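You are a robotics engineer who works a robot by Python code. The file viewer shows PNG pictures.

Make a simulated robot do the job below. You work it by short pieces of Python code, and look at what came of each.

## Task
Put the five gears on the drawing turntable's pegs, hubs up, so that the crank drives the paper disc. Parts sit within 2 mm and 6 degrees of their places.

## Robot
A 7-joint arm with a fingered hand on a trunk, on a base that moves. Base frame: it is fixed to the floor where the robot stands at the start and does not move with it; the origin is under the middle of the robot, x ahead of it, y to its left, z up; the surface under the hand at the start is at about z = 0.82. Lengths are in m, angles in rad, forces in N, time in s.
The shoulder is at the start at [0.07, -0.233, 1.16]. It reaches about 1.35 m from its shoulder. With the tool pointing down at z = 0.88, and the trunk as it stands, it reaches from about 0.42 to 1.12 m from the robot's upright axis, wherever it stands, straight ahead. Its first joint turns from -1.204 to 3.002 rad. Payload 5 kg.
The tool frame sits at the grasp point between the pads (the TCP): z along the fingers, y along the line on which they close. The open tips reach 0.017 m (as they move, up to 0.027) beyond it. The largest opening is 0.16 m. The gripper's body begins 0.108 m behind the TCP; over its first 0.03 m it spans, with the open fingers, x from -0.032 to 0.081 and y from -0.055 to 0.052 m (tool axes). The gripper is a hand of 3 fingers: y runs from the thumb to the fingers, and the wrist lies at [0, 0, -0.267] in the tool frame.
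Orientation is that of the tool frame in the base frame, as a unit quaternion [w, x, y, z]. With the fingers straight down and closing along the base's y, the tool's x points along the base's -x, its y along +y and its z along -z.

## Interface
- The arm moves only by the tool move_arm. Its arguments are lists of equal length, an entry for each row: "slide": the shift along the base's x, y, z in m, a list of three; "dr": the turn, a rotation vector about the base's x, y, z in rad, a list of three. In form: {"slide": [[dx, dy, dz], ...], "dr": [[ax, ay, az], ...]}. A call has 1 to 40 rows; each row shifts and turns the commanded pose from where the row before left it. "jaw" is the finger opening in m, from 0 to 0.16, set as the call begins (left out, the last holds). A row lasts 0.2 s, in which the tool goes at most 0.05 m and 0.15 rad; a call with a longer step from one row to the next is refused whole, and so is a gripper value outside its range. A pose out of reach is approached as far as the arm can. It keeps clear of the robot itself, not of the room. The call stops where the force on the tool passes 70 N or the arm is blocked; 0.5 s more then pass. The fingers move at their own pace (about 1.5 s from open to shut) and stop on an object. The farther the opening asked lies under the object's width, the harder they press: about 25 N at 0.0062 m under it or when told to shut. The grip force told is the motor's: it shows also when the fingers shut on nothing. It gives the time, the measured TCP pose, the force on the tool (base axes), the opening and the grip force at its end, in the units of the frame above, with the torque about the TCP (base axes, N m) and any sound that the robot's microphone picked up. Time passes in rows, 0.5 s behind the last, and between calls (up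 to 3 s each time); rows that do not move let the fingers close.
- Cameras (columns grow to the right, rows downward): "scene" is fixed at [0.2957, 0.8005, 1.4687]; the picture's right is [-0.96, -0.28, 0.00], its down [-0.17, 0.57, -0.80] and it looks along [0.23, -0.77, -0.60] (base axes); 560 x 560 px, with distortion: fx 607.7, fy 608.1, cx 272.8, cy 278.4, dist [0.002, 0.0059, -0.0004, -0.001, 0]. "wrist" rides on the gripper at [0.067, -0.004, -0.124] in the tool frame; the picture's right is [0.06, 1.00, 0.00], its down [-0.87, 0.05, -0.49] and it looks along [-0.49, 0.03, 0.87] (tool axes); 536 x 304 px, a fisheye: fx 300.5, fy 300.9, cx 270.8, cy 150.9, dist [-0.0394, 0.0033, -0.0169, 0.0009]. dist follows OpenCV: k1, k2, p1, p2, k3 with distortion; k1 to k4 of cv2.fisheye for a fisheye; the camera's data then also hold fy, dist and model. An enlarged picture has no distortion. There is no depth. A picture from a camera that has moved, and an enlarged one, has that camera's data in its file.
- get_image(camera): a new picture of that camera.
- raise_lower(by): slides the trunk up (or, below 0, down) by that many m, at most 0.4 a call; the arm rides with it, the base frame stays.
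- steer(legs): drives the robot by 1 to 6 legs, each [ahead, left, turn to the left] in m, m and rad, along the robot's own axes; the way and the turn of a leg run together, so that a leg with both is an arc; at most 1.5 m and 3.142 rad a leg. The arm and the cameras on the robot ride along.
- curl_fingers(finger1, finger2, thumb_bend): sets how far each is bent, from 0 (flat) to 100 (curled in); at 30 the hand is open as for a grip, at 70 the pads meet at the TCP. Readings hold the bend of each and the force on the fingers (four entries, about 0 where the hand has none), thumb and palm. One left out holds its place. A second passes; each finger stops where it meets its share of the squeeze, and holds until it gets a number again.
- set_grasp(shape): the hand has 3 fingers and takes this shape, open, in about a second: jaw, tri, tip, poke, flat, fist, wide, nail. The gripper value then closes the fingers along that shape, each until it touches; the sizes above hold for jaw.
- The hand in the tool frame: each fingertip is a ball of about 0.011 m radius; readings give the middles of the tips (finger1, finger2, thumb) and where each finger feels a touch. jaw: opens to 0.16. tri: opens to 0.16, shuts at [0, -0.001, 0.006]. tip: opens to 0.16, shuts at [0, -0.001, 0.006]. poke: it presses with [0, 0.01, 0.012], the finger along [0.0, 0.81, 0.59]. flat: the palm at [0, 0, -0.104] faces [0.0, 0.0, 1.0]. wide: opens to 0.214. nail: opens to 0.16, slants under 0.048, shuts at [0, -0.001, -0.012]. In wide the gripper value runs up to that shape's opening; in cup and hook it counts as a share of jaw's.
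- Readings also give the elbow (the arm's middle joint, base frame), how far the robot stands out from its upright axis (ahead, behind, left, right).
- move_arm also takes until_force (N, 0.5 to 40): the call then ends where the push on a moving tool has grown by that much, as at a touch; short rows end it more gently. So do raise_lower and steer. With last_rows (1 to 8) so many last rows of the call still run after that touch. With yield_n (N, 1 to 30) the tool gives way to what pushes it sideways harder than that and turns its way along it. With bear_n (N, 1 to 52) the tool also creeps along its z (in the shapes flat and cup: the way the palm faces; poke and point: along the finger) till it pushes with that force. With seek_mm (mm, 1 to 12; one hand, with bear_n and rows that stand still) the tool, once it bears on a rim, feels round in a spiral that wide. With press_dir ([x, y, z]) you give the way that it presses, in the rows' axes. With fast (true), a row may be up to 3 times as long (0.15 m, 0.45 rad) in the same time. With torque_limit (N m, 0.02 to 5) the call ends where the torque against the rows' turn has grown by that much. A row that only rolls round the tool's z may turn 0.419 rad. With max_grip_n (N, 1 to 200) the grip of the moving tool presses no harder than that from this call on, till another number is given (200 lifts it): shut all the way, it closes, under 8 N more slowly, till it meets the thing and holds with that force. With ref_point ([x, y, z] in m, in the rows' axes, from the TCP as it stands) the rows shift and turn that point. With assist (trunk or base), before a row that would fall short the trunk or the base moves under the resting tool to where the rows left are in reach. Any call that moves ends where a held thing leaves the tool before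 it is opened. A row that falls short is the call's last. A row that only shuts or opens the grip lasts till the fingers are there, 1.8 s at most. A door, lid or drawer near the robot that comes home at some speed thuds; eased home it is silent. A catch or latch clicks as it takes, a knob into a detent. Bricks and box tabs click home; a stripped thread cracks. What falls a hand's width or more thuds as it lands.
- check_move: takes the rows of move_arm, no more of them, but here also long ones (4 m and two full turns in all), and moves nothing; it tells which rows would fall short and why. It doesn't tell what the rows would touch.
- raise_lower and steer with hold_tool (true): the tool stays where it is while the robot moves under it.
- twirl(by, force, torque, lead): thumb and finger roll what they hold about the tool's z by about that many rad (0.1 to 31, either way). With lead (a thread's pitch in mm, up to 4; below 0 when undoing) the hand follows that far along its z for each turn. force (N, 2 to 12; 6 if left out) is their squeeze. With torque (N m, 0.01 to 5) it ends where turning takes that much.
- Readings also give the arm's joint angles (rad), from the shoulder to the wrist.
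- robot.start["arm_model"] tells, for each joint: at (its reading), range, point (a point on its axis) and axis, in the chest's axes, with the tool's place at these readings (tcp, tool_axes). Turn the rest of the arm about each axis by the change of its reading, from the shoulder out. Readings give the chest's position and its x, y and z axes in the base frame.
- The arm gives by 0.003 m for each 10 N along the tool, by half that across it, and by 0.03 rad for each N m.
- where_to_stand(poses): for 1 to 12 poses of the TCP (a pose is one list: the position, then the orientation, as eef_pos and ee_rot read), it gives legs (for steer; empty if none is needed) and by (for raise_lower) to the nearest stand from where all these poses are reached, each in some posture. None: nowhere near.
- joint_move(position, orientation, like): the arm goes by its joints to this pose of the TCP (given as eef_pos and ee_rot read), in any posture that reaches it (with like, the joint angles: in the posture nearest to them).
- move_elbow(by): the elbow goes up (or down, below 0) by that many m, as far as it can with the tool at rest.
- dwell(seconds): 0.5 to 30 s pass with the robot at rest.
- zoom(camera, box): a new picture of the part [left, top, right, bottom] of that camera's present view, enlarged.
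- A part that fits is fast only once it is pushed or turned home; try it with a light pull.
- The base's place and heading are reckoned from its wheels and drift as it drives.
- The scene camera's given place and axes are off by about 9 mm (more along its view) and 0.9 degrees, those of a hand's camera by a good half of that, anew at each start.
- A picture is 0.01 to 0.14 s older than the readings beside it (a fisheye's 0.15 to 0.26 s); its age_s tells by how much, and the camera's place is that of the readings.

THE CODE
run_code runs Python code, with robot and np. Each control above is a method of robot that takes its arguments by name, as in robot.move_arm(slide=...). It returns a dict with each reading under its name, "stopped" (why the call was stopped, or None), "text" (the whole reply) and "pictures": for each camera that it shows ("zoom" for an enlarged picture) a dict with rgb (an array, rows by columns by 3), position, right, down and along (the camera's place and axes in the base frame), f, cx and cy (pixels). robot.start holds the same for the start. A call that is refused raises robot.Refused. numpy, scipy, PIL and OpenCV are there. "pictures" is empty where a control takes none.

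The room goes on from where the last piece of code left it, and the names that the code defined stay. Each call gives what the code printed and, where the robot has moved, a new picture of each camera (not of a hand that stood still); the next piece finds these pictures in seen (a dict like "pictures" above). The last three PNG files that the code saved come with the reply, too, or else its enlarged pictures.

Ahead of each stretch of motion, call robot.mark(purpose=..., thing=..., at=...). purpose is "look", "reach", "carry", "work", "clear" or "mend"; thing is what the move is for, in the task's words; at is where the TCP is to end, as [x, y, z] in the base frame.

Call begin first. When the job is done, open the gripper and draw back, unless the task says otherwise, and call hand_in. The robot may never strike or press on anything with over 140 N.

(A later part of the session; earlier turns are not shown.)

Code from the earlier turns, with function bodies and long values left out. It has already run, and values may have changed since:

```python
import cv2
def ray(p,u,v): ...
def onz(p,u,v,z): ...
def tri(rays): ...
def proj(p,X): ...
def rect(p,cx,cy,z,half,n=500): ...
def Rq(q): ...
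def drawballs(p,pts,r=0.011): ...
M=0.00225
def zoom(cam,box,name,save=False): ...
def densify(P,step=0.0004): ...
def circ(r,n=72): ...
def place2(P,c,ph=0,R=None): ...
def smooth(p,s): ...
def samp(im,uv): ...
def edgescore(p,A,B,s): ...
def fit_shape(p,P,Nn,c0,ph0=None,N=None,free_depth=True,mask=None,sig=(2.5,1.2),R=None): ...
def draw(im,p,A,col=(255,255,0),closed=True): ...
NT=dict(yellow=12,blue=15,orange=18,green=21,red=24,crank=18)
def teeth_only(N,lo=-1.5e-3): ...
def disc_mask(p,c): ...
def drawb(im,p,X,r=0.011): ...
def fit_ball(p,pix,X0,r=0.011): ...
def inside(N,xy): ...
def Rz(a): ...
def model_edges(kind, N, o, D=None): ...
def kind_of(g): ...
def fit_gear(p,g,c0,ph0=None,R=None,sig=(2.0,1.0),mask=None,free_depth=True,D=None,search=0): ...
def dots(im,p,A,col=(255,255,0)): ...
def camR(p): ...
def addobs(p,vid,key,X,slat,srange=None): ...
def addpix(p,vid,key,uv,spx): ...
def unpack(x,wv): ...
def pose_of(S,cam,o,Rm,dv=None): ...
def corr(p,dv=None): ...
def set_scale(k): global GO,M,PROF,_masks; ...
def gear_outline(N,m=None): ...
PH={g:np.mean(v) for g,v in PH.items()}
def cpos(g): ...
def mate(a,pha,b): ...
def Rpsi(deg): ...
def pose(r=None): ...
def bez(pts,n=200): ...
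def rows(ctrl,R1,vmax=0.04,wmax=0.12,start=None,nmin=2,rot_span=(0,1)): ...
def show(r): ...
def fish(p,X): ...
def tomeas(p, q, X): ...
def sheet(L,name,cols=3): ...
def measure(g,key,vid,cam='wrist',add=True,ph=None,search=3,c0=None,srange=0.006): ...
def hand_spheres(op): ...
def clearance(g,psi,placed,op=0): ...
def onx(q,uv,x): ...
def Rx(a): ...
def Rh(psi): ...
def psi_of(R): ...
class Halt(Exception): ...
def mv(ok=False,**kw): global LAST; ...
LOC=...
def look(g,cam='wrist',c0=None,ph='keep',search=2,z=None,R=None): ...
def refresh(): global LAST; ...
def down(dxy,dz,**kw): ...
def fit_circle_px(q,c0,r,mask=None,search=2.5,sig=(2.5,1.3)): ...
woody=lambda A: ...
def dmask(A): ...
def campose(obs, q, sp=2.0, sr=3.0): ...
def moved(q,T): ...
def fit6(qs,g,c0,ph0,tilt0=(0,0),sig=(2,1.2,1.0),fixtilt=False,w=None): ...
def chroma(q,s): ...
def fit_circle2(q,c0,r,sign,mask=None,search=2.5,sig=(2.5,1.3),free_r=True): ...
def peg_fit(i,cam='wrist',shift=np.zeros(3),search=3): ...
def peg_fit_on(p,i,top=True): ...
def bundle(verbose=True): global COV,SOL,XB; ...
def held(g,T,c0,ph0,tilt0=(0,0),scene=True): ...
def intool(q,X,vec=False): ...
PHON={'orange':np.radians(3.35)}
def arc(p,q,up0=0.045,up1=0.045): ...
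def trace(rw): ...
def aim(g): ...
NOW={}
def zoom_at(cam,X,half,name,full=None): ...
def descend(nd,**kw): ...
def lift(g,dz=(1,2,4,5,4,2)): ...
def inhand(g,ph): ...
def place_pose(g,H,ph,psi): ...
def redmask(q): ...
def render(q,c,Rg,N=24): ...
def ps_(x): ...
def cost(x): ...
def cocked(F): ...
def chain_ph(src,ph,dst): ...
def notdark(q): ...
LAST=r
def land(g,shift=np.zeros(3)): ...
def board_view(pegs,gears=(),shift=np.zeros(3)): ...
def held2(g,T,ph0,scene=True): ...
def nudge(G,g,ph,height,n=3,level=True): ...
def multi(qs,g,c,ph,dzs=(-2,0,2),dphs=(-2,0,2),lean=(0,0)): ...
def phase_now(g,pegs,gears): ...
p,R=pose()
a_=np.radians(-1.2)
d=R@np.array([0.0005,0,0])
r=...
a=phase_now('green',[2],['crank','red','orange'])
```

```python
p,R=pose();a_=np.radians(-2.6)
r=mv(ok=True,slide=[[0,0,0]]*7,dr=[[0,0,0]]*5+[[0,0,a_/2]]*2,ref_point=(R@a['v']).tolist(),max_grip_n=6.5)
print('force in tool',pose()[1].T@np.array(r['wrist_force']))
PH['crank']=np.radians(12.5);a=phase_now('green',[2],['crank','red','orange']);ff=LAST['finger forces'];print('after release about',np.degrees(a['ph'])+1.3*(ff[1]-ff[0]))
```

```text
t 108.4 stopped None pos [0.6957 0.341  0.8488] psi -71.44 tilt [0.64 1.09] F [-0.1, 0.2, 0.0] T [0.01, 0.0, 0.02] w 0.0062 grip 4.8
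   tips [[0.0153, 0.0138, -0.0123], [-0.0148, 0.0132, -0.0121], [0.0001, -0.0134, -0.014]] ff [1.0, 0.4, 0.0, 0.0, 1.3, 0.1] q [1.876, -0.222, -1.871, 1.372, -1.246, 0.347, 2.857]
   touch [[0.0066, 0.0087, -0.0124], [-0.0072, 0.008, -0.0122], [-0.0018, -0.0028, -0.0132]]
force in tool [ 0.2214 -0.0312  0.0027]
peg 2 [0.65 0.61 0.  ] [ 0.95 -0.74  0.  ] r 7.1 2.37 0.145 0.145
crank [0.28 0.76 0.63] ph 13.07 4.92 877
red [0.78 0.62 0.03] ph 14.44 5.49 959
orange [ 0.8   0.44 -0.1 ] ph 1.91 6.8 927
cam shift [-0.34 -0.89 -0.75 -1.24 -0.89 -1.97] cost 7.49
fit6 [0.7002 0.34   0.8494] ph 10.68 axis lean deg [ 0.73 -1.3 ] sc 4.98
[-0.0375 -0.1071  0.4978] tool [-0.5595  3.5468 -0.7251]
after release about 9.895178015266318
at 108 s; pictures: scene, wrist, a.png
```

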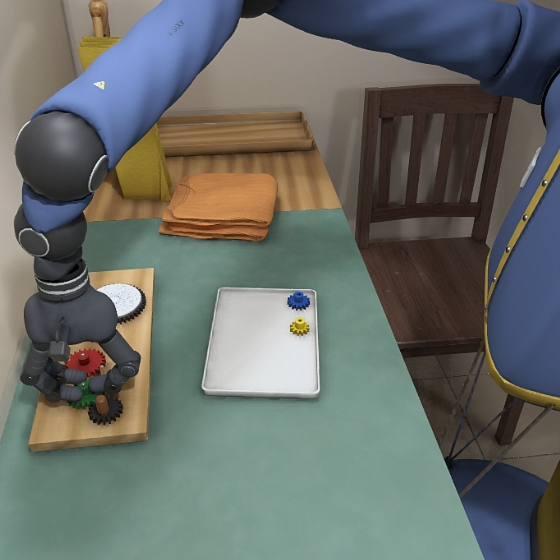

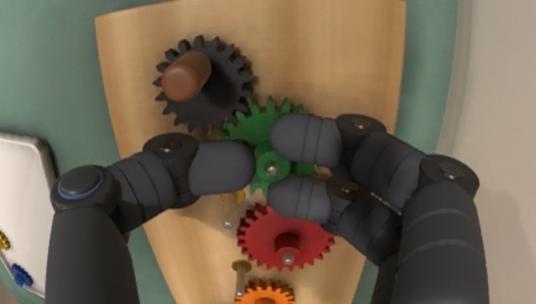

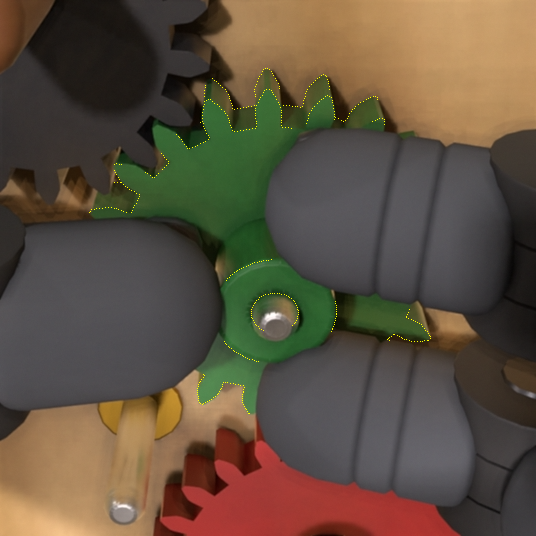

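```python
p,R=pose();robot.mark(purpose='clear',thing='green gear',at=(p+[0,0,0.05]).tolist())
r=mv(slide=[[0,0,0],[0,0,0.0005],[0,0,0.0007]],dr=[[0,0,0]]*3,jaw=0.016)
a=phase_now('green',[2],['crank','red','orange']);PHON['green']=a['ph']
for g in('blue','yellow'):
    rr=look(g,'scene');LOC[g]=rr['cz'];PH[g]=rr['ph']
print('blue from orange',chain_ph('orange',PHON['orange'],'blue'),'from red',chain_ph('red',PHON['red'],'blue'))
print('yellow from green',chain_ph('green',PHON['green'],'yellow'),'from red',chain_ph('red',PHON['red'],'yellow'))
```

```text
t 109.9 stopped None pos [0.6963 0.3397 0.8507] psi -71.44 tilt [0.64 1.09] F [0.2, 0.0, -0.6] T [-0.03, 0.0, 0.0] w 0.0156 grip 0.1
   tips [[0.0148, 0.0175, -0.0118], [-0.0147, 0.0182, -0.0122], [-0.0011, -0.0206, -0.0133]] ff [0.0, 0.0, 0.1, 0.0, 0.0, 0.1] q [1.876, -0.22, -1.869, 1.374, -1.246, 0.347, 2.857]
peg 2 [ 0.65 -1.1   0.  ] [ 0.97 -2.67  0.  ] r 7.14 2.37 0.144 0.144
crank [-0.28 -0.23  1.07] ph 13.28 5.05 882
red [ 0.37 -0.22  0.68] ph 14.51 5.48 1020
orange [ 0.47 -0.03  0.96] ph 1.99 6.89 922
cam shift [ 0.16 -0.05 -1.43 -0.29 -0.34 -4.09] cost 7.91
fit6 [0.7003 0.3398 0.8485] ph 10.96 axis lean deg [ 0.04 -0.23] sc 4.99
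[ 0.1163 -0.3044 -0.3459] tool [-0.5692  3.596   0.6695]
blue scene free [0.4719 0.0413 0.8328] on z [0.4725 0.0388 0.8308] d [0.12 0.01 0.  ] ph 21.9 sc 7.33 874
yellow scene free [0.4537 0.106  0.8333] on z [0.4544 0.1032 0.8308] d [0.38 0.2  0.  ] ph 1.89 sc 8.59 720
blue from orange 7.8927105212105735 from red 7.0527864141871595
yellow from green 14.38813274503269 from red 14.828211650077483
at 110 s; pictures: scene, wrist, a.png
```

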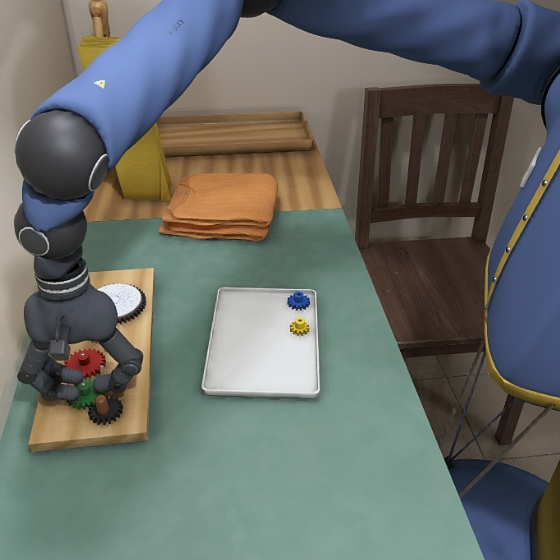

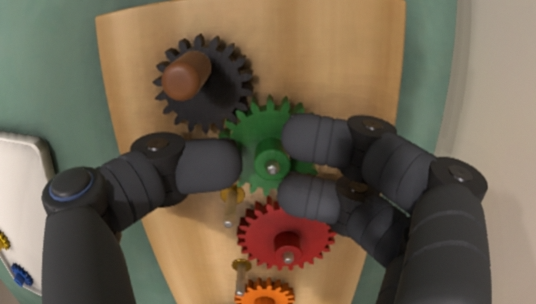

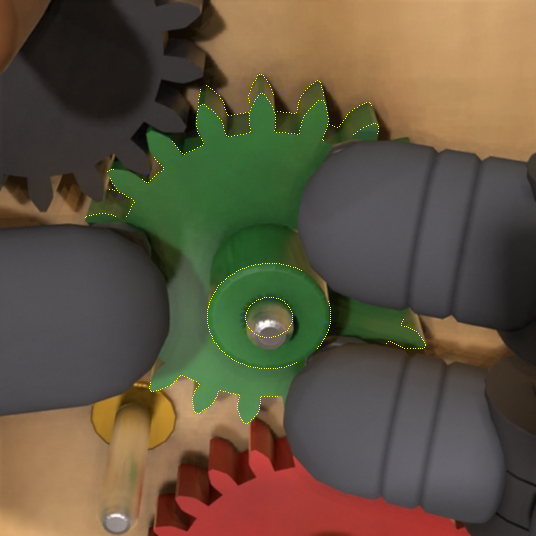

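```python
GT=np.array([-0.0006,0.0035,-0.0006]);HELD=None
Rg=Rpsi(75);tg=LOC['yellow']-Rg@GT;hov=tg+[0,0,0.018]
rw=rows(arc(pose()[0],hov,0.065,0.05),Rg,vmax=0.032,wmax=0.145,rot_span=(0.08,0.93));trace(rw)
print(robot.check_move(**rw)['text'])
p,R=pose();Q=p+np.cumsum(rw['slide'],0);A=np.degrees(np.cumsum(rw['dr'],0)[:,2]);print(A.round(0))
```

```text
[[0.     0.0001 0.0006 0.0029 0.0086 0.0182 0.0306 0.0448 0.0604 0.0771 0.0946 0.1127 0.1314 0.1503 0.1694 0.1885 0.2074 0.226  0.2441 0.2616 0.2783
  0.2938 0.3079 0.3201 0.3293 0.3346 0.3365 0.337  0.3371 0.3371]
 [0.3371 0.337  0.3364 0.3342 0.3285 0.3189 0.3065 0.2922 0.2766 0.26   0.2425 0.2243 0.2057 0.1868 0.1677 0.1486 0.1297 0.1111 0.0929 0.0754 0.0588
  0.0433 0.0291 0.0169 0.0077 0.0025 0.0006 0.0001 0.     0.    ]
 [0.8531 0.8583 0.8657 0.8748 0.8841 0.892  0.898  0.9027 0.9063 0.9091 0.9112 0.9128 0.9139 0.9145 0.9147 0.9144 0.9137 0.9125 0.9108 0.9085 0.9056
  0.9017 0.8968 0.8903 0.8819 0.8723 0.8632 0.8558 0.8506 0.8482]]
every row is in reach
fingertips at the last pose, as now bent (base frame): [[0.437, 0.092, 0.859], [0.445, 0.121, 0.859], [0.478, 0.097, 0.859]]
[  0.   0.   0.   0.   1.   7.  13.  19.  26.  33.  40.  48.  56.  64.  72.  80.  89.  97. 104. 112. 119. 126. 132. 138. 143. 146. 146. 146. 146.
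 146.]
at 110 s; pictures: scene, wrist
```

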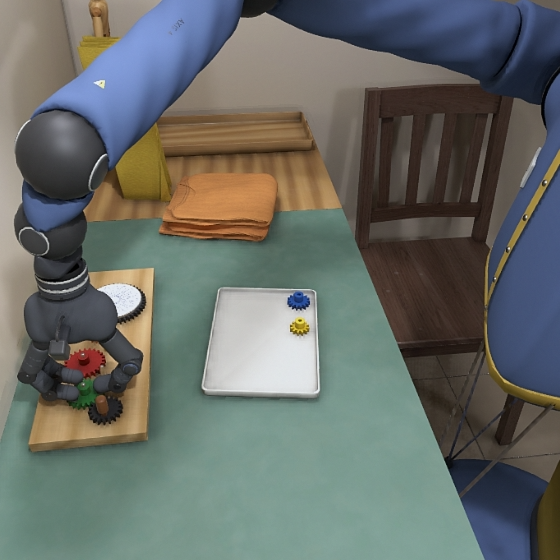

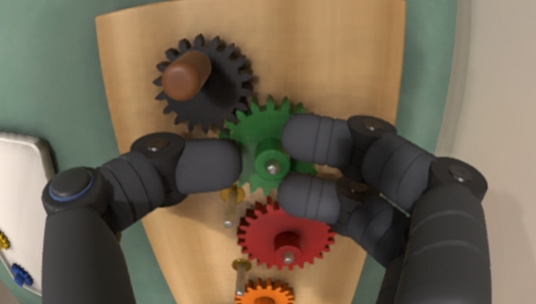

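```python
robot.mark(purpose='reach',thing='yellow gear',at=tg.tolist())
r=mv(**rw)
RA=aim('yellow');ims=[RA['im']]
for g in('green','red','orange'):
    LOC[g]=cpos(g);PH[g]=PHON[g];rr=look(g,'scene');PHON[g]=rr['ph'];ims.append(rr['im'])
rr=look('crank','scene');PH['crank']=rr['ph'];rr=look('disc','scene');PH['disc']=rr['ph']
sheet(ims,'a.png',2)
```

```text
t 116.9 stopped None pos [0.4579 0.1013 0.8462] psi 74.89 tilt [-0.3  0.2] F [-0.9, -0.9, -0.3] T [0.0, 0.02, 0.01] w 0.0156 grip 0.1
   tips [[0.0148, 0.0175, -0.0118], [-0.0147, 0.0182, -0.0122], [-0.0011, -0.0206, -0.0133]] ff [0.0, 0.0, 0.0, 0.0, 0.1, 0.1] q [2.112, 0.084, -1.969, 2.283, -0.963, 0.199, 0.843]
yellow wrist free [0.4549 0.1065 0.8305] on z [0.4549 0.1063 0.8308] d [0.56 3.08 0.  ] ph 1.95 sc 5.32 531
tool [-3.2009  4.1943 16.2215] needed [ -0.0801   2.7516 -16.8117]
green scene free [0.7009 0.3392 0.8479] on z [0.7002 0.34   0.8489] d [ 0.04 -0.1   0.  ] ph 11.05 sc 6.11 1217
red scene free [0.7318 0.2876 0.8475] on z [0.7309 0.2888 0.8489] d [0.12 0.15 0.  ] ph 14.38 sc 6.55 1440
orange scene free [0.7442 0.2191 0.8483] on z [0.7438 0.2196 0.8489] d [ 0.15 -0.1   0.  ] ph 1.98 sc 7.1 1002
crank scene free [0.6595 0.3587 0.8488] on z [0.6595 0.3587 0.8489] d [-0.08  0.04  0.  ] ph 13.09 sc 6.09 909
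disc scene free [0.7551 0.1518 0.8489] on z [0.7552 0.1517 0.8489] d [ 0.11 -0.14  0.  ] ph 8.03 sc 6.3 1050
at 117 s; pictures: scene, wrist, a.png
```

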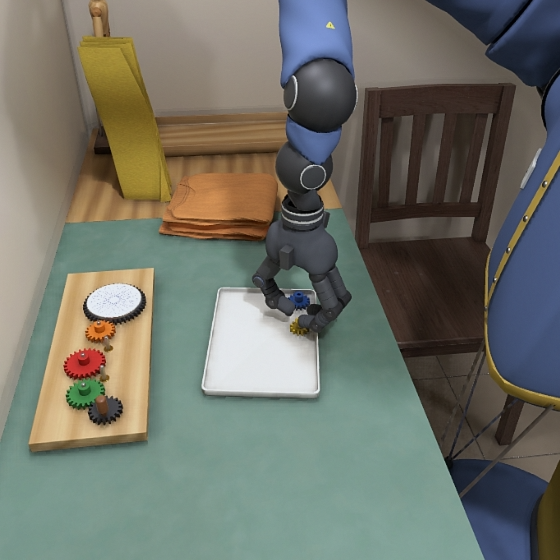

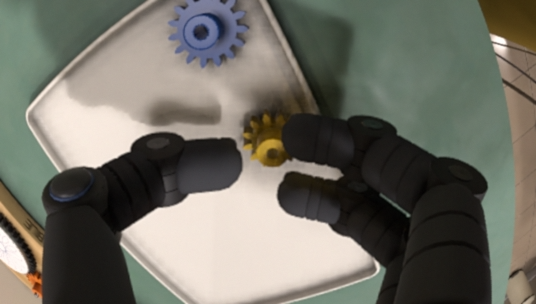

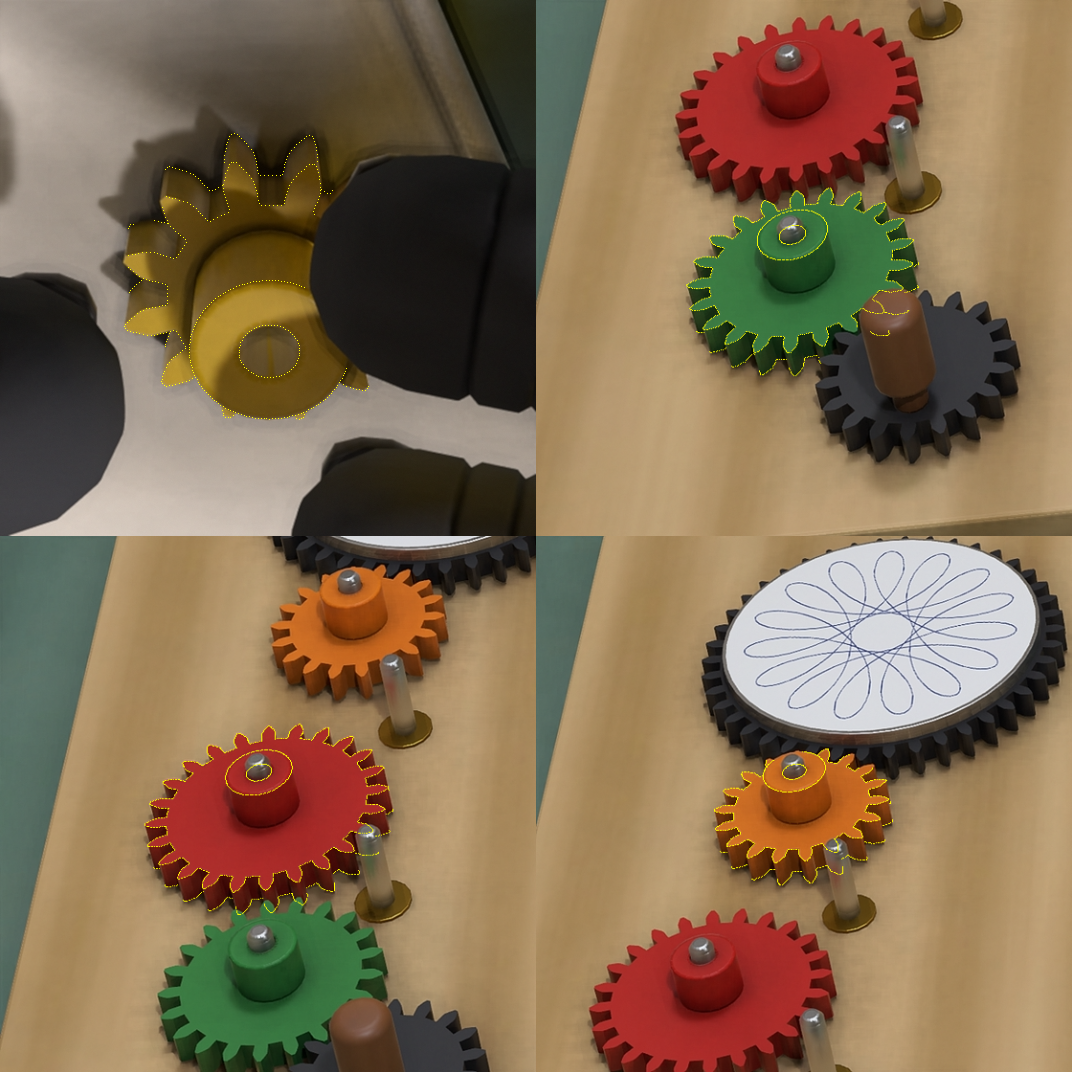

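```python
nd=RA['nd'];LOC['yellow']=RA['cz'];w=np.array([0.8,2.2,3.6,3.4,2.4,1.2]);r=down(nd[:2],w/w.sum()*(-nd[2]-0.003))
RA=aim('yellow');sheet([RA['im'],zoom_at('scene',LOC['yellow']+[0,0,0.01],0.05,'tmp')['rgb']],'a.png')
```

```text
t 118.5 stopped None pos [0.4575 0.1062 0.8323] psi 74.89 tilt [-0.3  0.2] F [-0.9, 0.5, -0.3] T [0.0, 0.0, -0.01] w 0.0156 grip 0.0
   tips [[0.0148, 0.0175, -0.0118], [-0.0147, 0.0182, -0.0122], [-0.0011, -0.0206, -0.0133]] ff [0.0, 0.0, 0.1, 0.0, 0.0, 0.0] q [2.094, 0.068, -1.986, 2.276, -0.955, 0.173, 0.845]
yellow wrist free [0.4555 0.1054 0.8295] on z [0.4554 0.1047 0.8308] d [ 0.45 -1.6   0.  ] ph 1.6 sc 5.06 515
tool [0.2201 1.5316 3.2522] needed [ 1.6663 -1.2913 -3.8655]
at 119 s; pictures: scene, wrist, a.png
```

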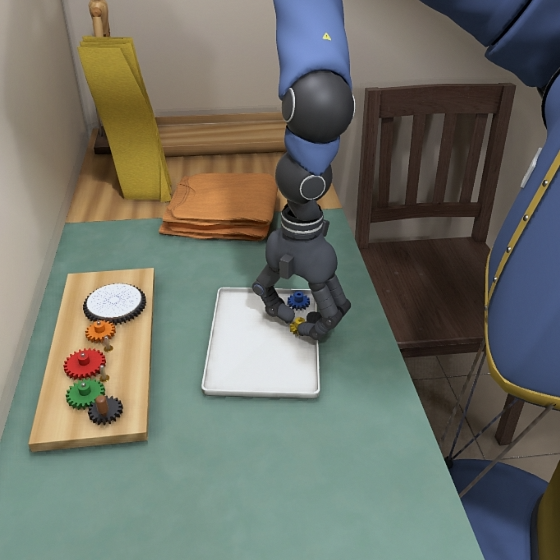

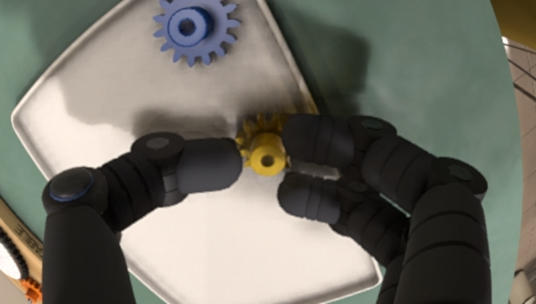

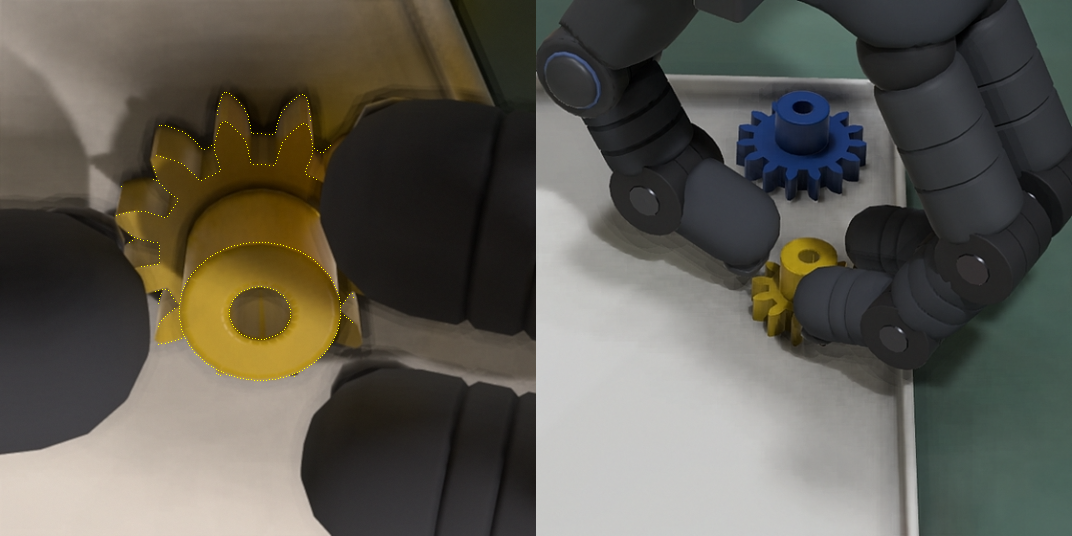

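```python
def aim2(g,other):
    r=aim(g);b=look(other);o=r['q']['position'];z=(r['c'][2]+2*b['c'][2])/3
    c=o+(r['c']-o)*(z-o[2])/(r['c'][2]-o[2]);v=intool(r['q'],c);r['nd']=pose()[1]@(v-GT);r['v']=v;print('with',other,v*1e3,r['nd']*1e3);return r
RA=aim2('yellow','blue');nd=RA['nd']
w=np.array([0.8,1.2,1,0.6,0.4]);r=down(nd[:2]*0.85,w/w.sum()*(-nd[2]),jaw=0.012,until_force=2)
RA=aim2('yellow','blue');sheet([RA['im'],zoom_at('scene',LOC['yellow']+[0,0,0.01],0.05,'tmp')['rgb']],'a.png')
```

```text
yellow wrist free [0.4555 0.1054 0.8295] on z [0.4554 0.1047 0.8308] d [ 0.45 -1.59  0.  ] ph 1.6 sc 5.31 516
tool [0.2056 1.5334 3.2759] needed [ 1.6682 -1.2767 -3.8892]
blue wrist free [0.4737 0.0409 0.8294] on z [0.4734 0.0409 0.8308] d [0.91 2.01 0.  ] ph 21.99 sc 5.91 555
with blue [0.1655 1.5352 3.3487] [ 1.6765 -1.2373 -3.9619]
t 120.1 stopped stopped in row 5: the force on the tool changed by as much as was asked; the commanded pose now lies on the row's line, as far along as the tool got pos [0.4586 0.1045 0.8301] psi 74.89 tilt [-0.3  0.2] F [0.8, -0.7, 1.8] T [0.0, 0.03, 0.0] w 0.012 grip 0.1
   tips [[0.0156, 0.0167, -0.0121], [-0.0153, 0.0163, -0.0113], [0.0005, -0.0174, -0.0136]] ff [1.0, 0.8, 0.0, 0.0, 0.2, 0.1] q [2.089, 0.07, -1.991, 2.274, -0.956, 0.168, 0.84]
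   touch [[0.0147, 0.0225, -0.0028], [-0.0106, 0.009, -0.0022], None]
yellow wrist free [0.4559 0.1061 0.8302] on z [0.4558 0.1058 0.8308] d [ 0.91 -0.51  0.  ] ph 1.45 sc 4.85 396
tool [-0.8234  3.7666 -0.5001] needed [-0.1997  0.2855 -0.0978]
blue wrist free [0.474  0.0415 0.8303] on z [0.4739 0.0414 0.8308] d [1.43 2.59 0.  ] ph 21.89 sc 5.77 464
with blue [-0.7954  3.7645 -0.5488] [-0.2047  0.2578 -0.0493]
at 120 s; pictures: scene, wrist, a.png
```

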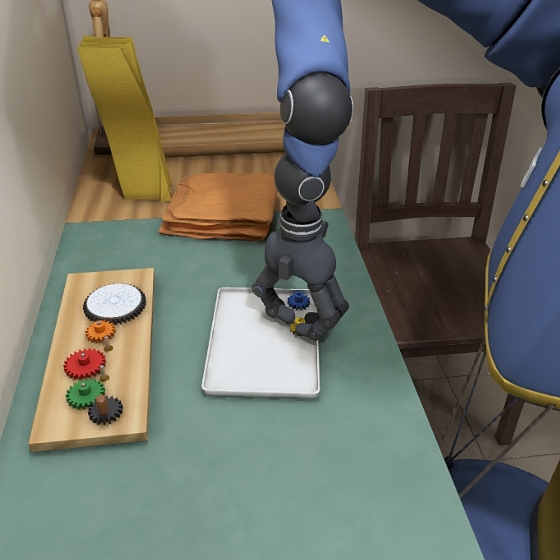

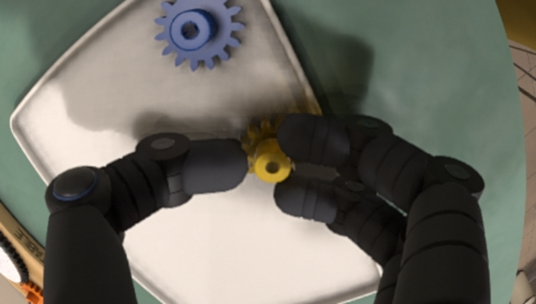

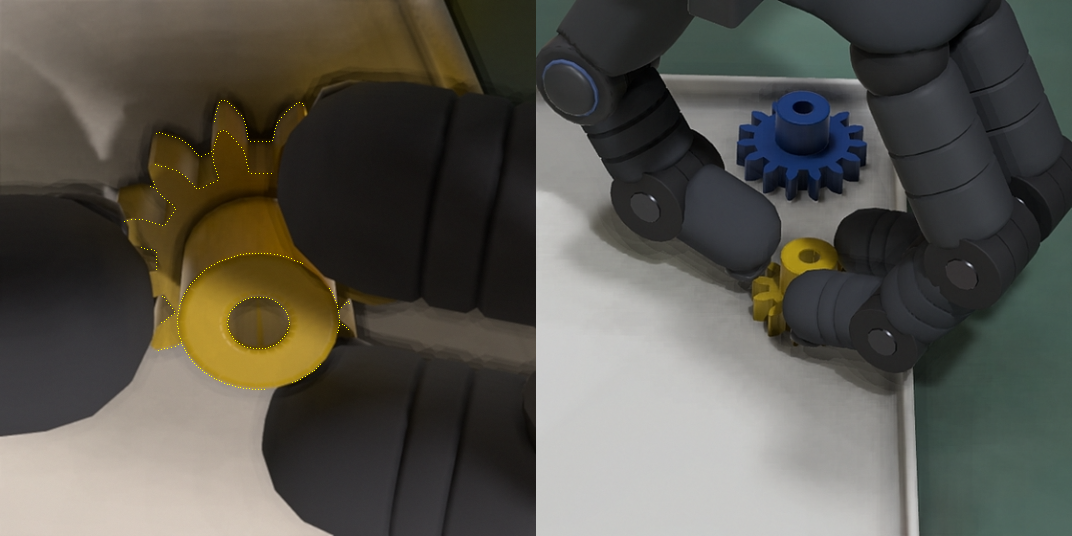

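```python
r=mv(ok=True,slide=[[0,0,0.0004]]+[[0,0,0]]*6,dr=[[0,0,0]]*7,jaw=0.003,max_grip_n=5)
RA=aim2('yellow','blue');sheet([RA['im']],'a.png')
```

```text
t 121.7 stopped None pos [0.4591 0.1046 0.8302] psi 74.89 tilt [-0.3  0.2] F [0.3, -0.3, -0.1] T [-0.03, 0.03, 0.02] w 0.0032 grip 3.6
   tips [[0.0146, 0.0112, -0.0121], [-0.0151, 0.0096, -0.0123], [0.0, -0.0148, -0.0123]] ff [2.4, 0.5, 0.0, 0.0, 2.6, 0.0] q [2.089, 0.07, -1.991, 2.274, -0.956, 0.168, 0.838]
   touch [[0.008, 0.0068, -0.0122], [-0.0057, 0.0083, -0.0122], [0.0023, -0.0049, -0.0121]]
yellow wrist free [0.4574 0.1047 0.8307] on z [0.4574 0.1047 0.8308] d [ 2.46 -1.64  0.  ] ph 4.17 sc 5.14 271
tool [ 0.3964  2.4284 -0.9347] needed [ 0.7764 -1.2426  0.3263]
blue wrist free [0.4741 0.0415 0.8304] on z [0.474  0.0414 0.8308] d [1.53 2.6  0.  ] ph 21.93 sc 5.91 559
with blue [ 0.2884  2.4347 -0.7442] [ 0.7976 -1.1359  0.136 ]
at 122 s; pictures: scene, wrist, a.png
```

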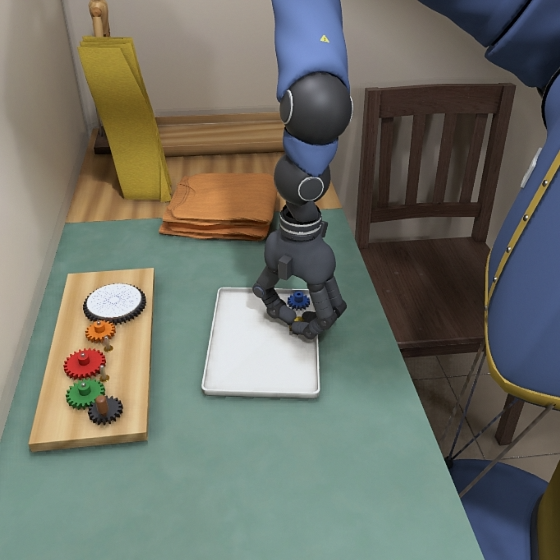

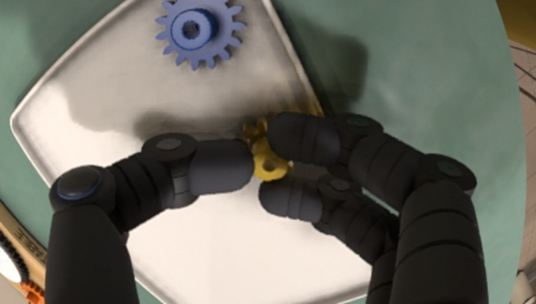

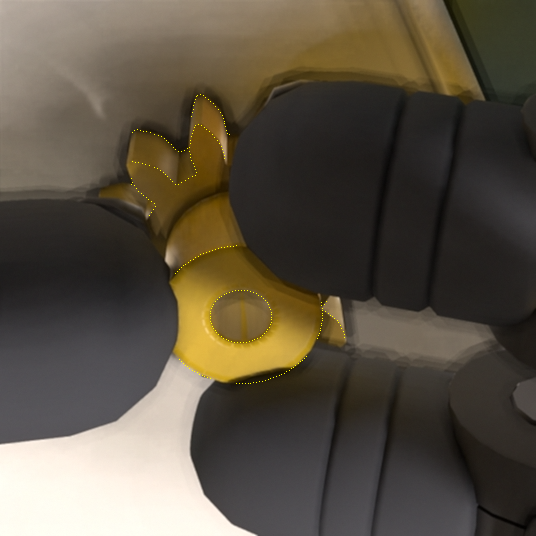

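```python
robot.mark(purpose='carry',thing='yellow gear',at=cpos('yellow').tolist())
PH['yellow']=RA['ph'];dz=(0,0,0,0.6,1.4,3,4.5,4,2)
r=mv(ok=True,slide=[[0,0,z*1e-3] for z in dz],dr=[[0,0,0]]*len(dz),jaw=0.0,max_grip_n=5)
H=inhand('yellow',PH['yellow']);sheet(H['ims']+[zoom_at('scene',H['c'],0.03,'tmp')['rgb']],'a.png')
```

```text
t 124.0 stopped None pos [0.461  0.1037 0.8454] psi 74.89 tilt [-0.3  0.2] F [0.1, -0.2, -0.8] T [0.01, 0.01, -0.01] w 0.0027 grip 3.7
   tips [[0.0146, 0.0112, -0.0121], [-0.0151, 0.0096, -0.0123], [0.0, -0.0148, -0.0123]] ff [2.3, 0.5, 0.0, 0.1, 2.6, 0.0] q [2.108, 0.082, -1.972, 2.278, -0.963, 0.195, 0.84]
   touch [[0.0082, 0.0073, -0.0124], [-0.0055, 0.0086, -0.0119], [0.0019, -0.0051, -0.0114]]
fit6 [0.4574 0.1028 0.8457] ph 4.06 axis lean deg [ 0.03 -0.05] sc 5.42
in hand [ 0.3699  2.2943 -1.0194] axis [-0.11  0.28]
at 124 s; pictures: scene, wrist, a.png
```

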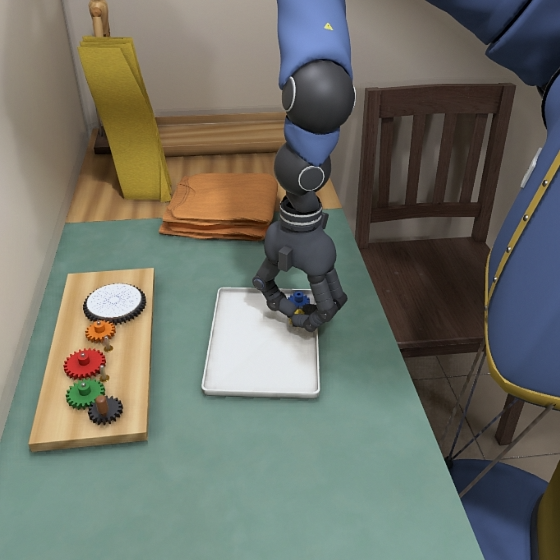

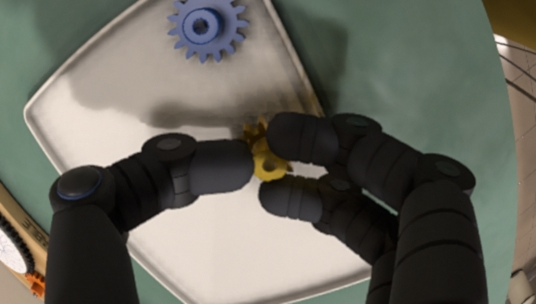

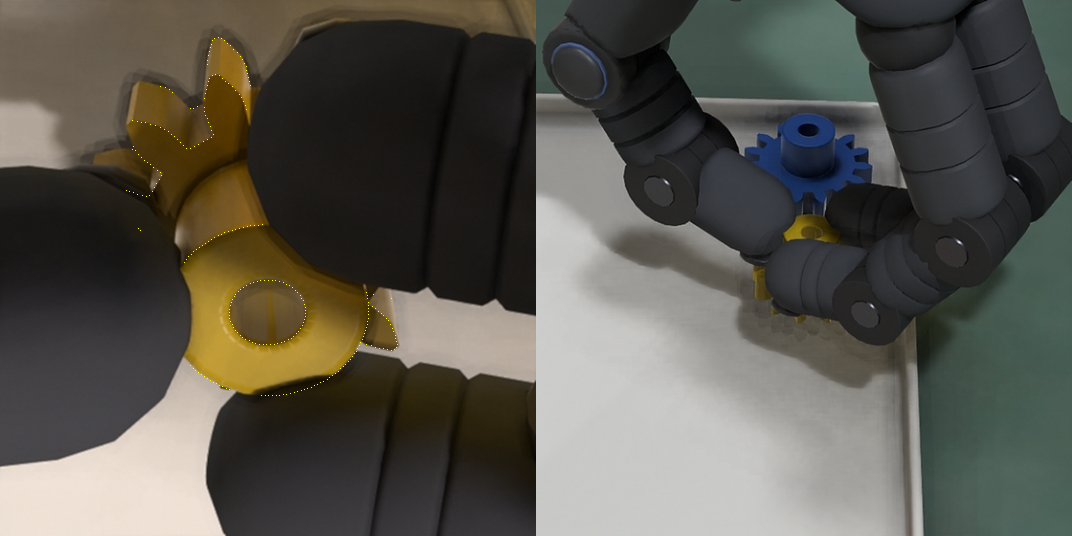

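```python
WY=np.radians((chain_ph('green',PHON['green'],'yellow')+chain_ph('red',PHON['red'],'yellow'))/2);print(np.degrees(WY))
tg,Rg=place_pose('yellow',H,WY,118);hov=tg+[0,0.0015,0.030]
p,R=pose()
rw=rows([p+[0,0,0.035],p+[0.02,0.02,0.055],hov+[-0.04,-0.035,0.025],hov+[0,0,0.018],hov],Rg,vmax=0.024,wmax=0.07,rot_span=(0.08,0.95));trace(rw)
print(robot.check_move(**rw)['text'])
r=mv(**rw)
sheet([zoom('wrist',[130,0,430,300],'tmp')['rgb'],zoom('scene',[55,320,150,415],'tmp')['rgb']],'a.png')
```

```text
14.523644692294223
psi 115.38846723954764
[[0.0002 0.0022 0.0095 0.0222 0.0387 0.0576 0.0785 0.1007 0.1237 0.1473 0.1708 0.194  0.2163 0.2374 0.2569 0.2743 0.2891 0.3006 0.3074 0.3085]
 [0.3084 0.3063 0.2991 0.2863 0.2699 0.2509 0.2301 0.2079 0.1848 0.1613 0.1377 0.1146 0.0922 0.0711 0.0516 0.0343 0.0195 0.0079 0.0011 0.    ]
 [0.8494 0.8576 0.8671 0.8749 0.8808 0.8853 0.8888 0.8915 0.8935 0.8949 0.8958 0.8962 0.8961 0.8954 0.8942 0.8925 0.89   0.8865 0.8816 0.8778]]
every row is in reach
fingertips at the last pose, as now bent (base frame): [[0.689, 0.288, 0.89], [0.677, 0.316, 0.89], [0.706, 0.313, 0.891]]
t 129.0 stopped None pos [0.6913 0.3052 0.8783] psi 115.48 tilt [-0.32 -0.07] F [-0.1, 0.1, -0.1] T [0.01, 0.05, -0.02] w 0.0027 grip 3.3
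   tips [[0.0146, 0.0112, -0.0121], [-0.0151, 0.0096, -0.0123], [0.0, -0.0148, -0.0123]] ff [2.4, 0.7, 0.0, 0.1, 2.5, 0.0] q [2.128, -0.243, -2.129, 1.503, -0.901, 0.581, -0.225]
   touch [[0.0083, 0.0063, -0.0121], [-0.0055, 0.0078, -0.012], [0.0014, -0.0053, -0.012]]
at 129 s; pictures: scene, wrist, a.png
```

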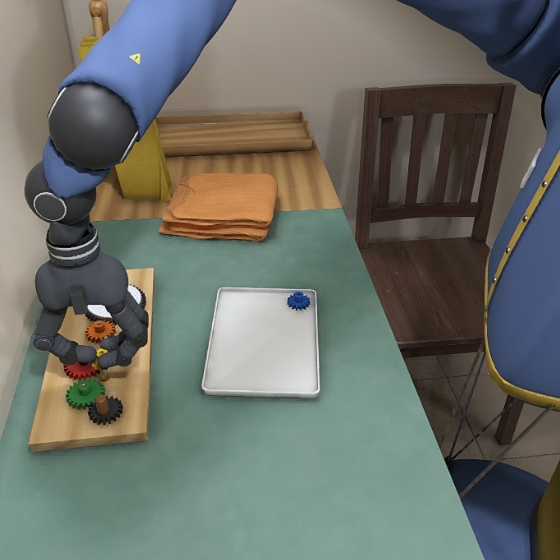

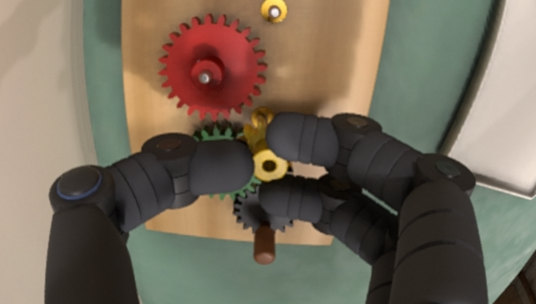

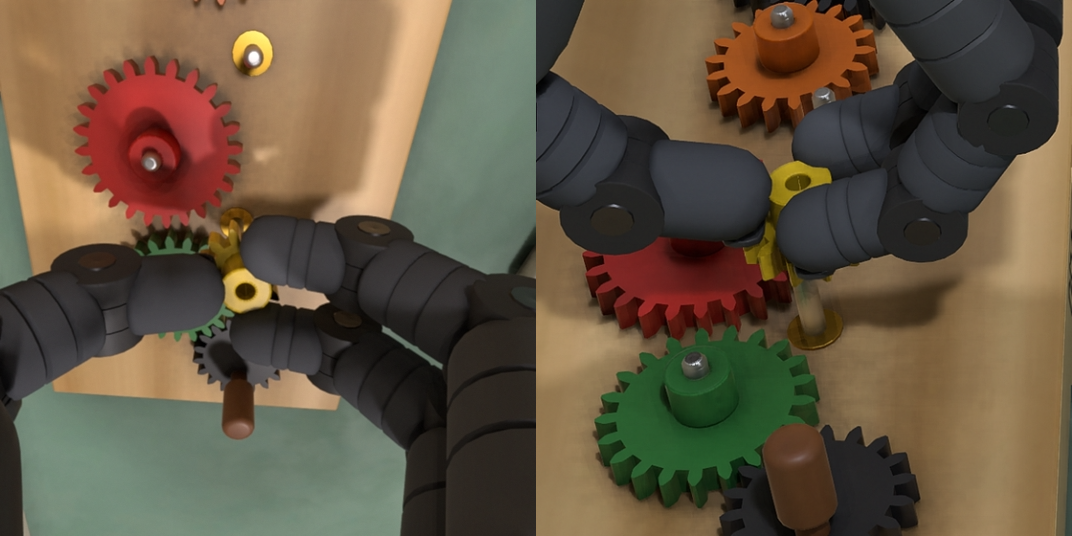

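```python
HELD='yellow';CEN={'red':cpos('red')+[0.00012,0.00015,0],'green':cpos('green')+[0.00004,-0.0001,0],'orange':cpos('orange')+[0.00015,-0.0001,0]}
def land(g,shift=np.zeros(3)):
    ct=CEN.get(g,cpos(g));c0=ct+shift;ph=PHON.get(g,PH[g]) if g not in('crank','disc') else PH[g]
    p=zoom_at('wrist',c0,NT[g]*M/2+0.012,'tmp');q=corr(p);nd=notdark(q)
    im=smooth(q,1.5);R_,G_,B_=im[...,0],im[...,1],im[...,2]
    other={'blue':(B_>1.3*R_)&(B_>1.15*G_),'yellow':(G_>0.62*R_)&(B_<0.33*R_)}
    bad=np.zeros(R_.shape,np.uint8)
    if HELD: bad=cv2.dilate(cv2.morphologyEx(other[HELD].astype(np.uint8),cv2.MORPH_OPEN,np.ones((5,5),np.uint8)),np.ones((13,13),np.uint8))
    def mk(A):
        uv=np.clip(np.round(proj(q,A)).astype(int),0,535);return (bad[uv[:,1],uv[:,0]]==0)&(nd(A) if g not in('crank','disc') else True)
    r=fit_gear(q,g,c0,ph,mask=mk,search=3,sig=(3,1.5,1));im=p['rgb'].copy();dots(im,q,r['pts'])
    pit=2*np.pi/NT[g];dph=(r['ph']-ph+pit/2)%pit-pit/2
    print(g,((r['c']-ct)*1e3).round(2),'dph',np.degrees(dph).round(2),round(r['sc'],2),len(r['pts']))
    full=len(r['pts'])>700
    return (r['c'],ct,0.15 if full else 0.3,0.004 if full else 0.01),im,q
T,ims=board_view([2],['red','green'])
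G=held2('yellow',T,WY);sheet(ims+G['ims'],'a.png',3)
```

```text
peg 2 [1.19 0.73 0.  ] [1.13 0.88 0.  ] r 7.01 2.04 0.189 0.159
red [1.25 0.73 0.47] dph 0.06 4.98 1491
green [1.09 0.81 0.39] dph 0.08 5.13 379
cam shift [-1.18 -0.79 -0.41  0.54  0.41  0.06] cost 0.93
  by the grip: to seat [  3.74   0.83 -30.26] ph 14.63 lean [-0.14  0.02]
fit6 [0.6884 0.3022 0.8792] ph 14.83 axis lean deg [ 0.01 -0.25] sc 7.14
  wrist only: to seat [  3.71   0.85 -30.39] in hand [ 0.4009  2.2828 -1.1491]
fit6 [0.6885 0.3021 0.8796] ph 14.93 axis lean deg [ 0.12 -0.43] sc 13.72
  both: to seat [  3.64   1.03 -30.73]
at 129 s; pictures: a.png
```

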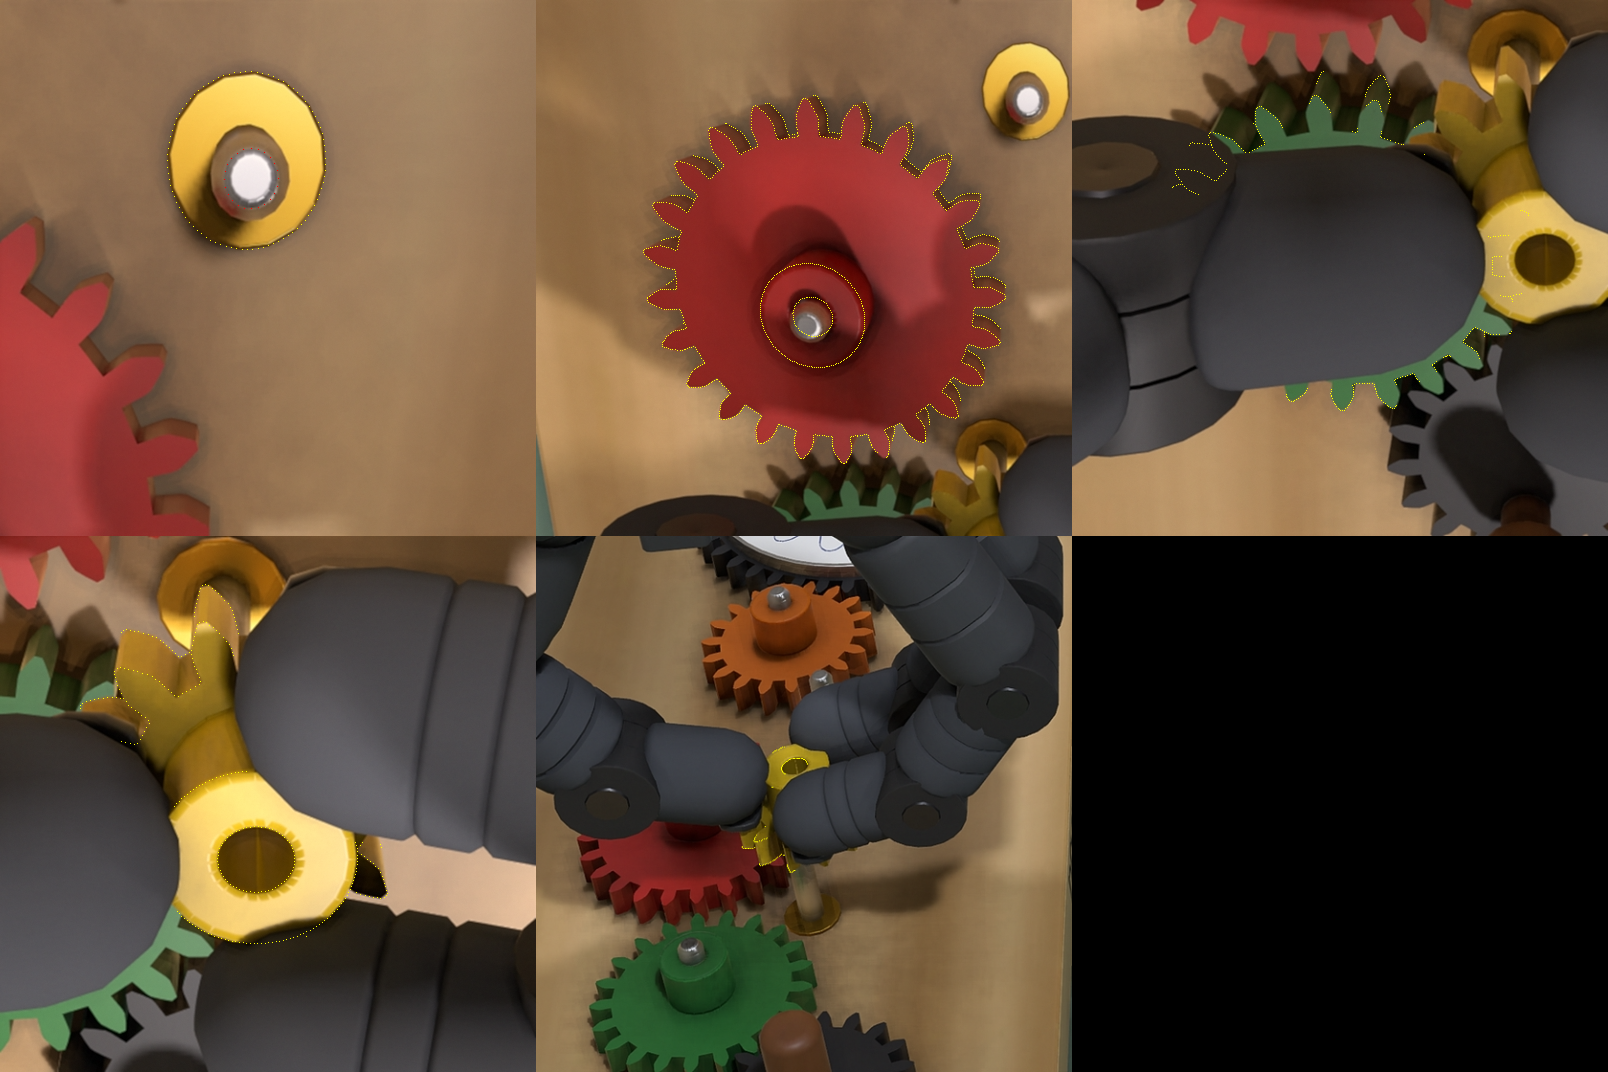

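```python
G['ph']=WY;nudge(G,'yellow',WY,0.026,level=False)
T,ims=board_view([2],['red','green']);G=held2('yellow',T,WY);sheet(G['ims'],'a.png',3)
```

```text
nudge [ 3.6426  1.0259 -4.731 ] [0. 0. 0.]
t 130.0 stopped None pos [0.6943 0.3082 0.8728] psi 115.48 tilt [-0.32 -0.07] F [-0.2, 1.5, -0.4] T [-0.01, 0.02, -0.01] w 0.0027 grip 3.1
   tips [[0.0146, 0.0112, -0.0121], [-0.0151, 0.0096, -0.0123], [0.0, -0.0148, -0.0123]] ff [2.3, 0.7, 0.0, 0.1, 2.5, 0.1] q [2.119, -0.248, -2.135, 1.491, -0.899, 0.579, -0.229]
   touch [[0.0076, 0.0059, -0.0122], [-0.0061, 0.0079, -0.0121], [0.0017, -0.0044, -0.0118]]
peg 2 [1.01 2.29 0.  ] [0.96 2.41 0.  ] r 6.94 2.02 0.189 0.159
red [ 0.95  2.33 -0.96] dph 0.07 4.92 1497
green [ 0.78  2.3  -0.85] dph 0.09 5.72 279
cam shift [-0.88 -2.32  0.89  0.29  0.17 -0.88] cost 1.91
  by the grip: to seat [  0.25  -0.93 -26.46] ph 14.59 lean [-0.07 -0.01]
fit6 [0.6919 0.304  0.8755] ph 14.82 axis lean deg [ 0.13 -0.26] sc 6.76
  wrist only: to seat [  0.23  -0.86 -26.68] in hand [ 0.4356  2.3111 -1.2385]
fit6 [0.6916 0.3044 0.8747] ph 15.06 axis lean deg [ 0.28 -0.09] sc 12.68
  both: to seat [  0.55  -1.26 -25.82]
at 130 s; pictures: scene, wrist, a.png
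```

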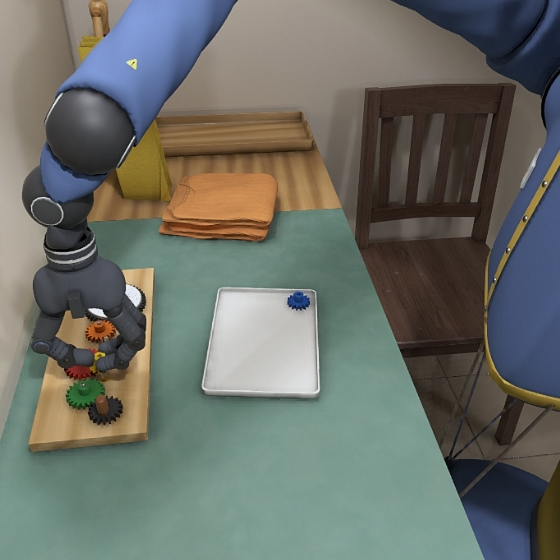

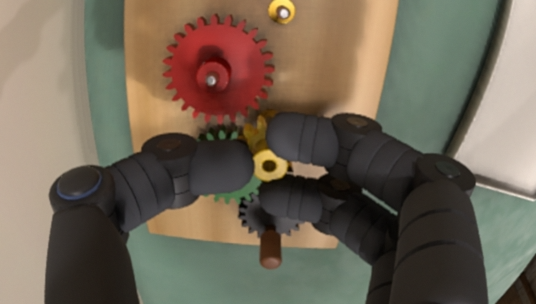

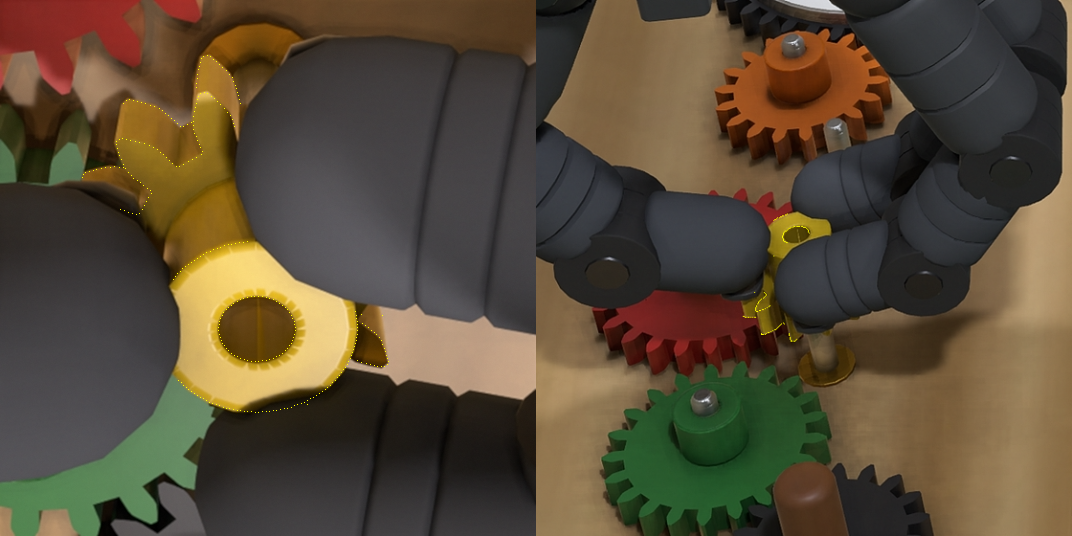

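```python
NOW.clear();T,ims=board_view([2],['red','green']);G=held2('yellow',T,WY)
```

```text
peg 2 [1.   2.29 0.  ] [0.96 2.41 0.  ] r 6.94 2.02 0.189 0.159
red [ 0.95  2.33 -0.96] dph 0.06 4.9 1497
green [ 0.77  2.3  -0.86] dph 0.09 5.41 275
cam shift [-0.88 -2.32  0.88  0.31  0.16 -0.86] cost 1.91
  by the grip: to seat [  0.25  -0.93 -26.45] ph 14.6 lean [-0.07 -0.01]
fit6 [0.6919 0.304  0.8755] ph 14.82 axis lean deg [ 0.13 -0.26] sc 6.95
  wrist only: to seat [  0.24  -0.87 -26.66] in hand [ 0.4307  2.3132 -1.2291]
fit6 [0.6916 0.3043 0.8747] ph 15.06 axis lean deg [ 0.29 -0.07] sc 12.81
  both: to seat [  0.55  -1.25 -25.82]
at 130 s; pictures: 451_zoom.png, 452_zoom.png, 453_zoom.png
```

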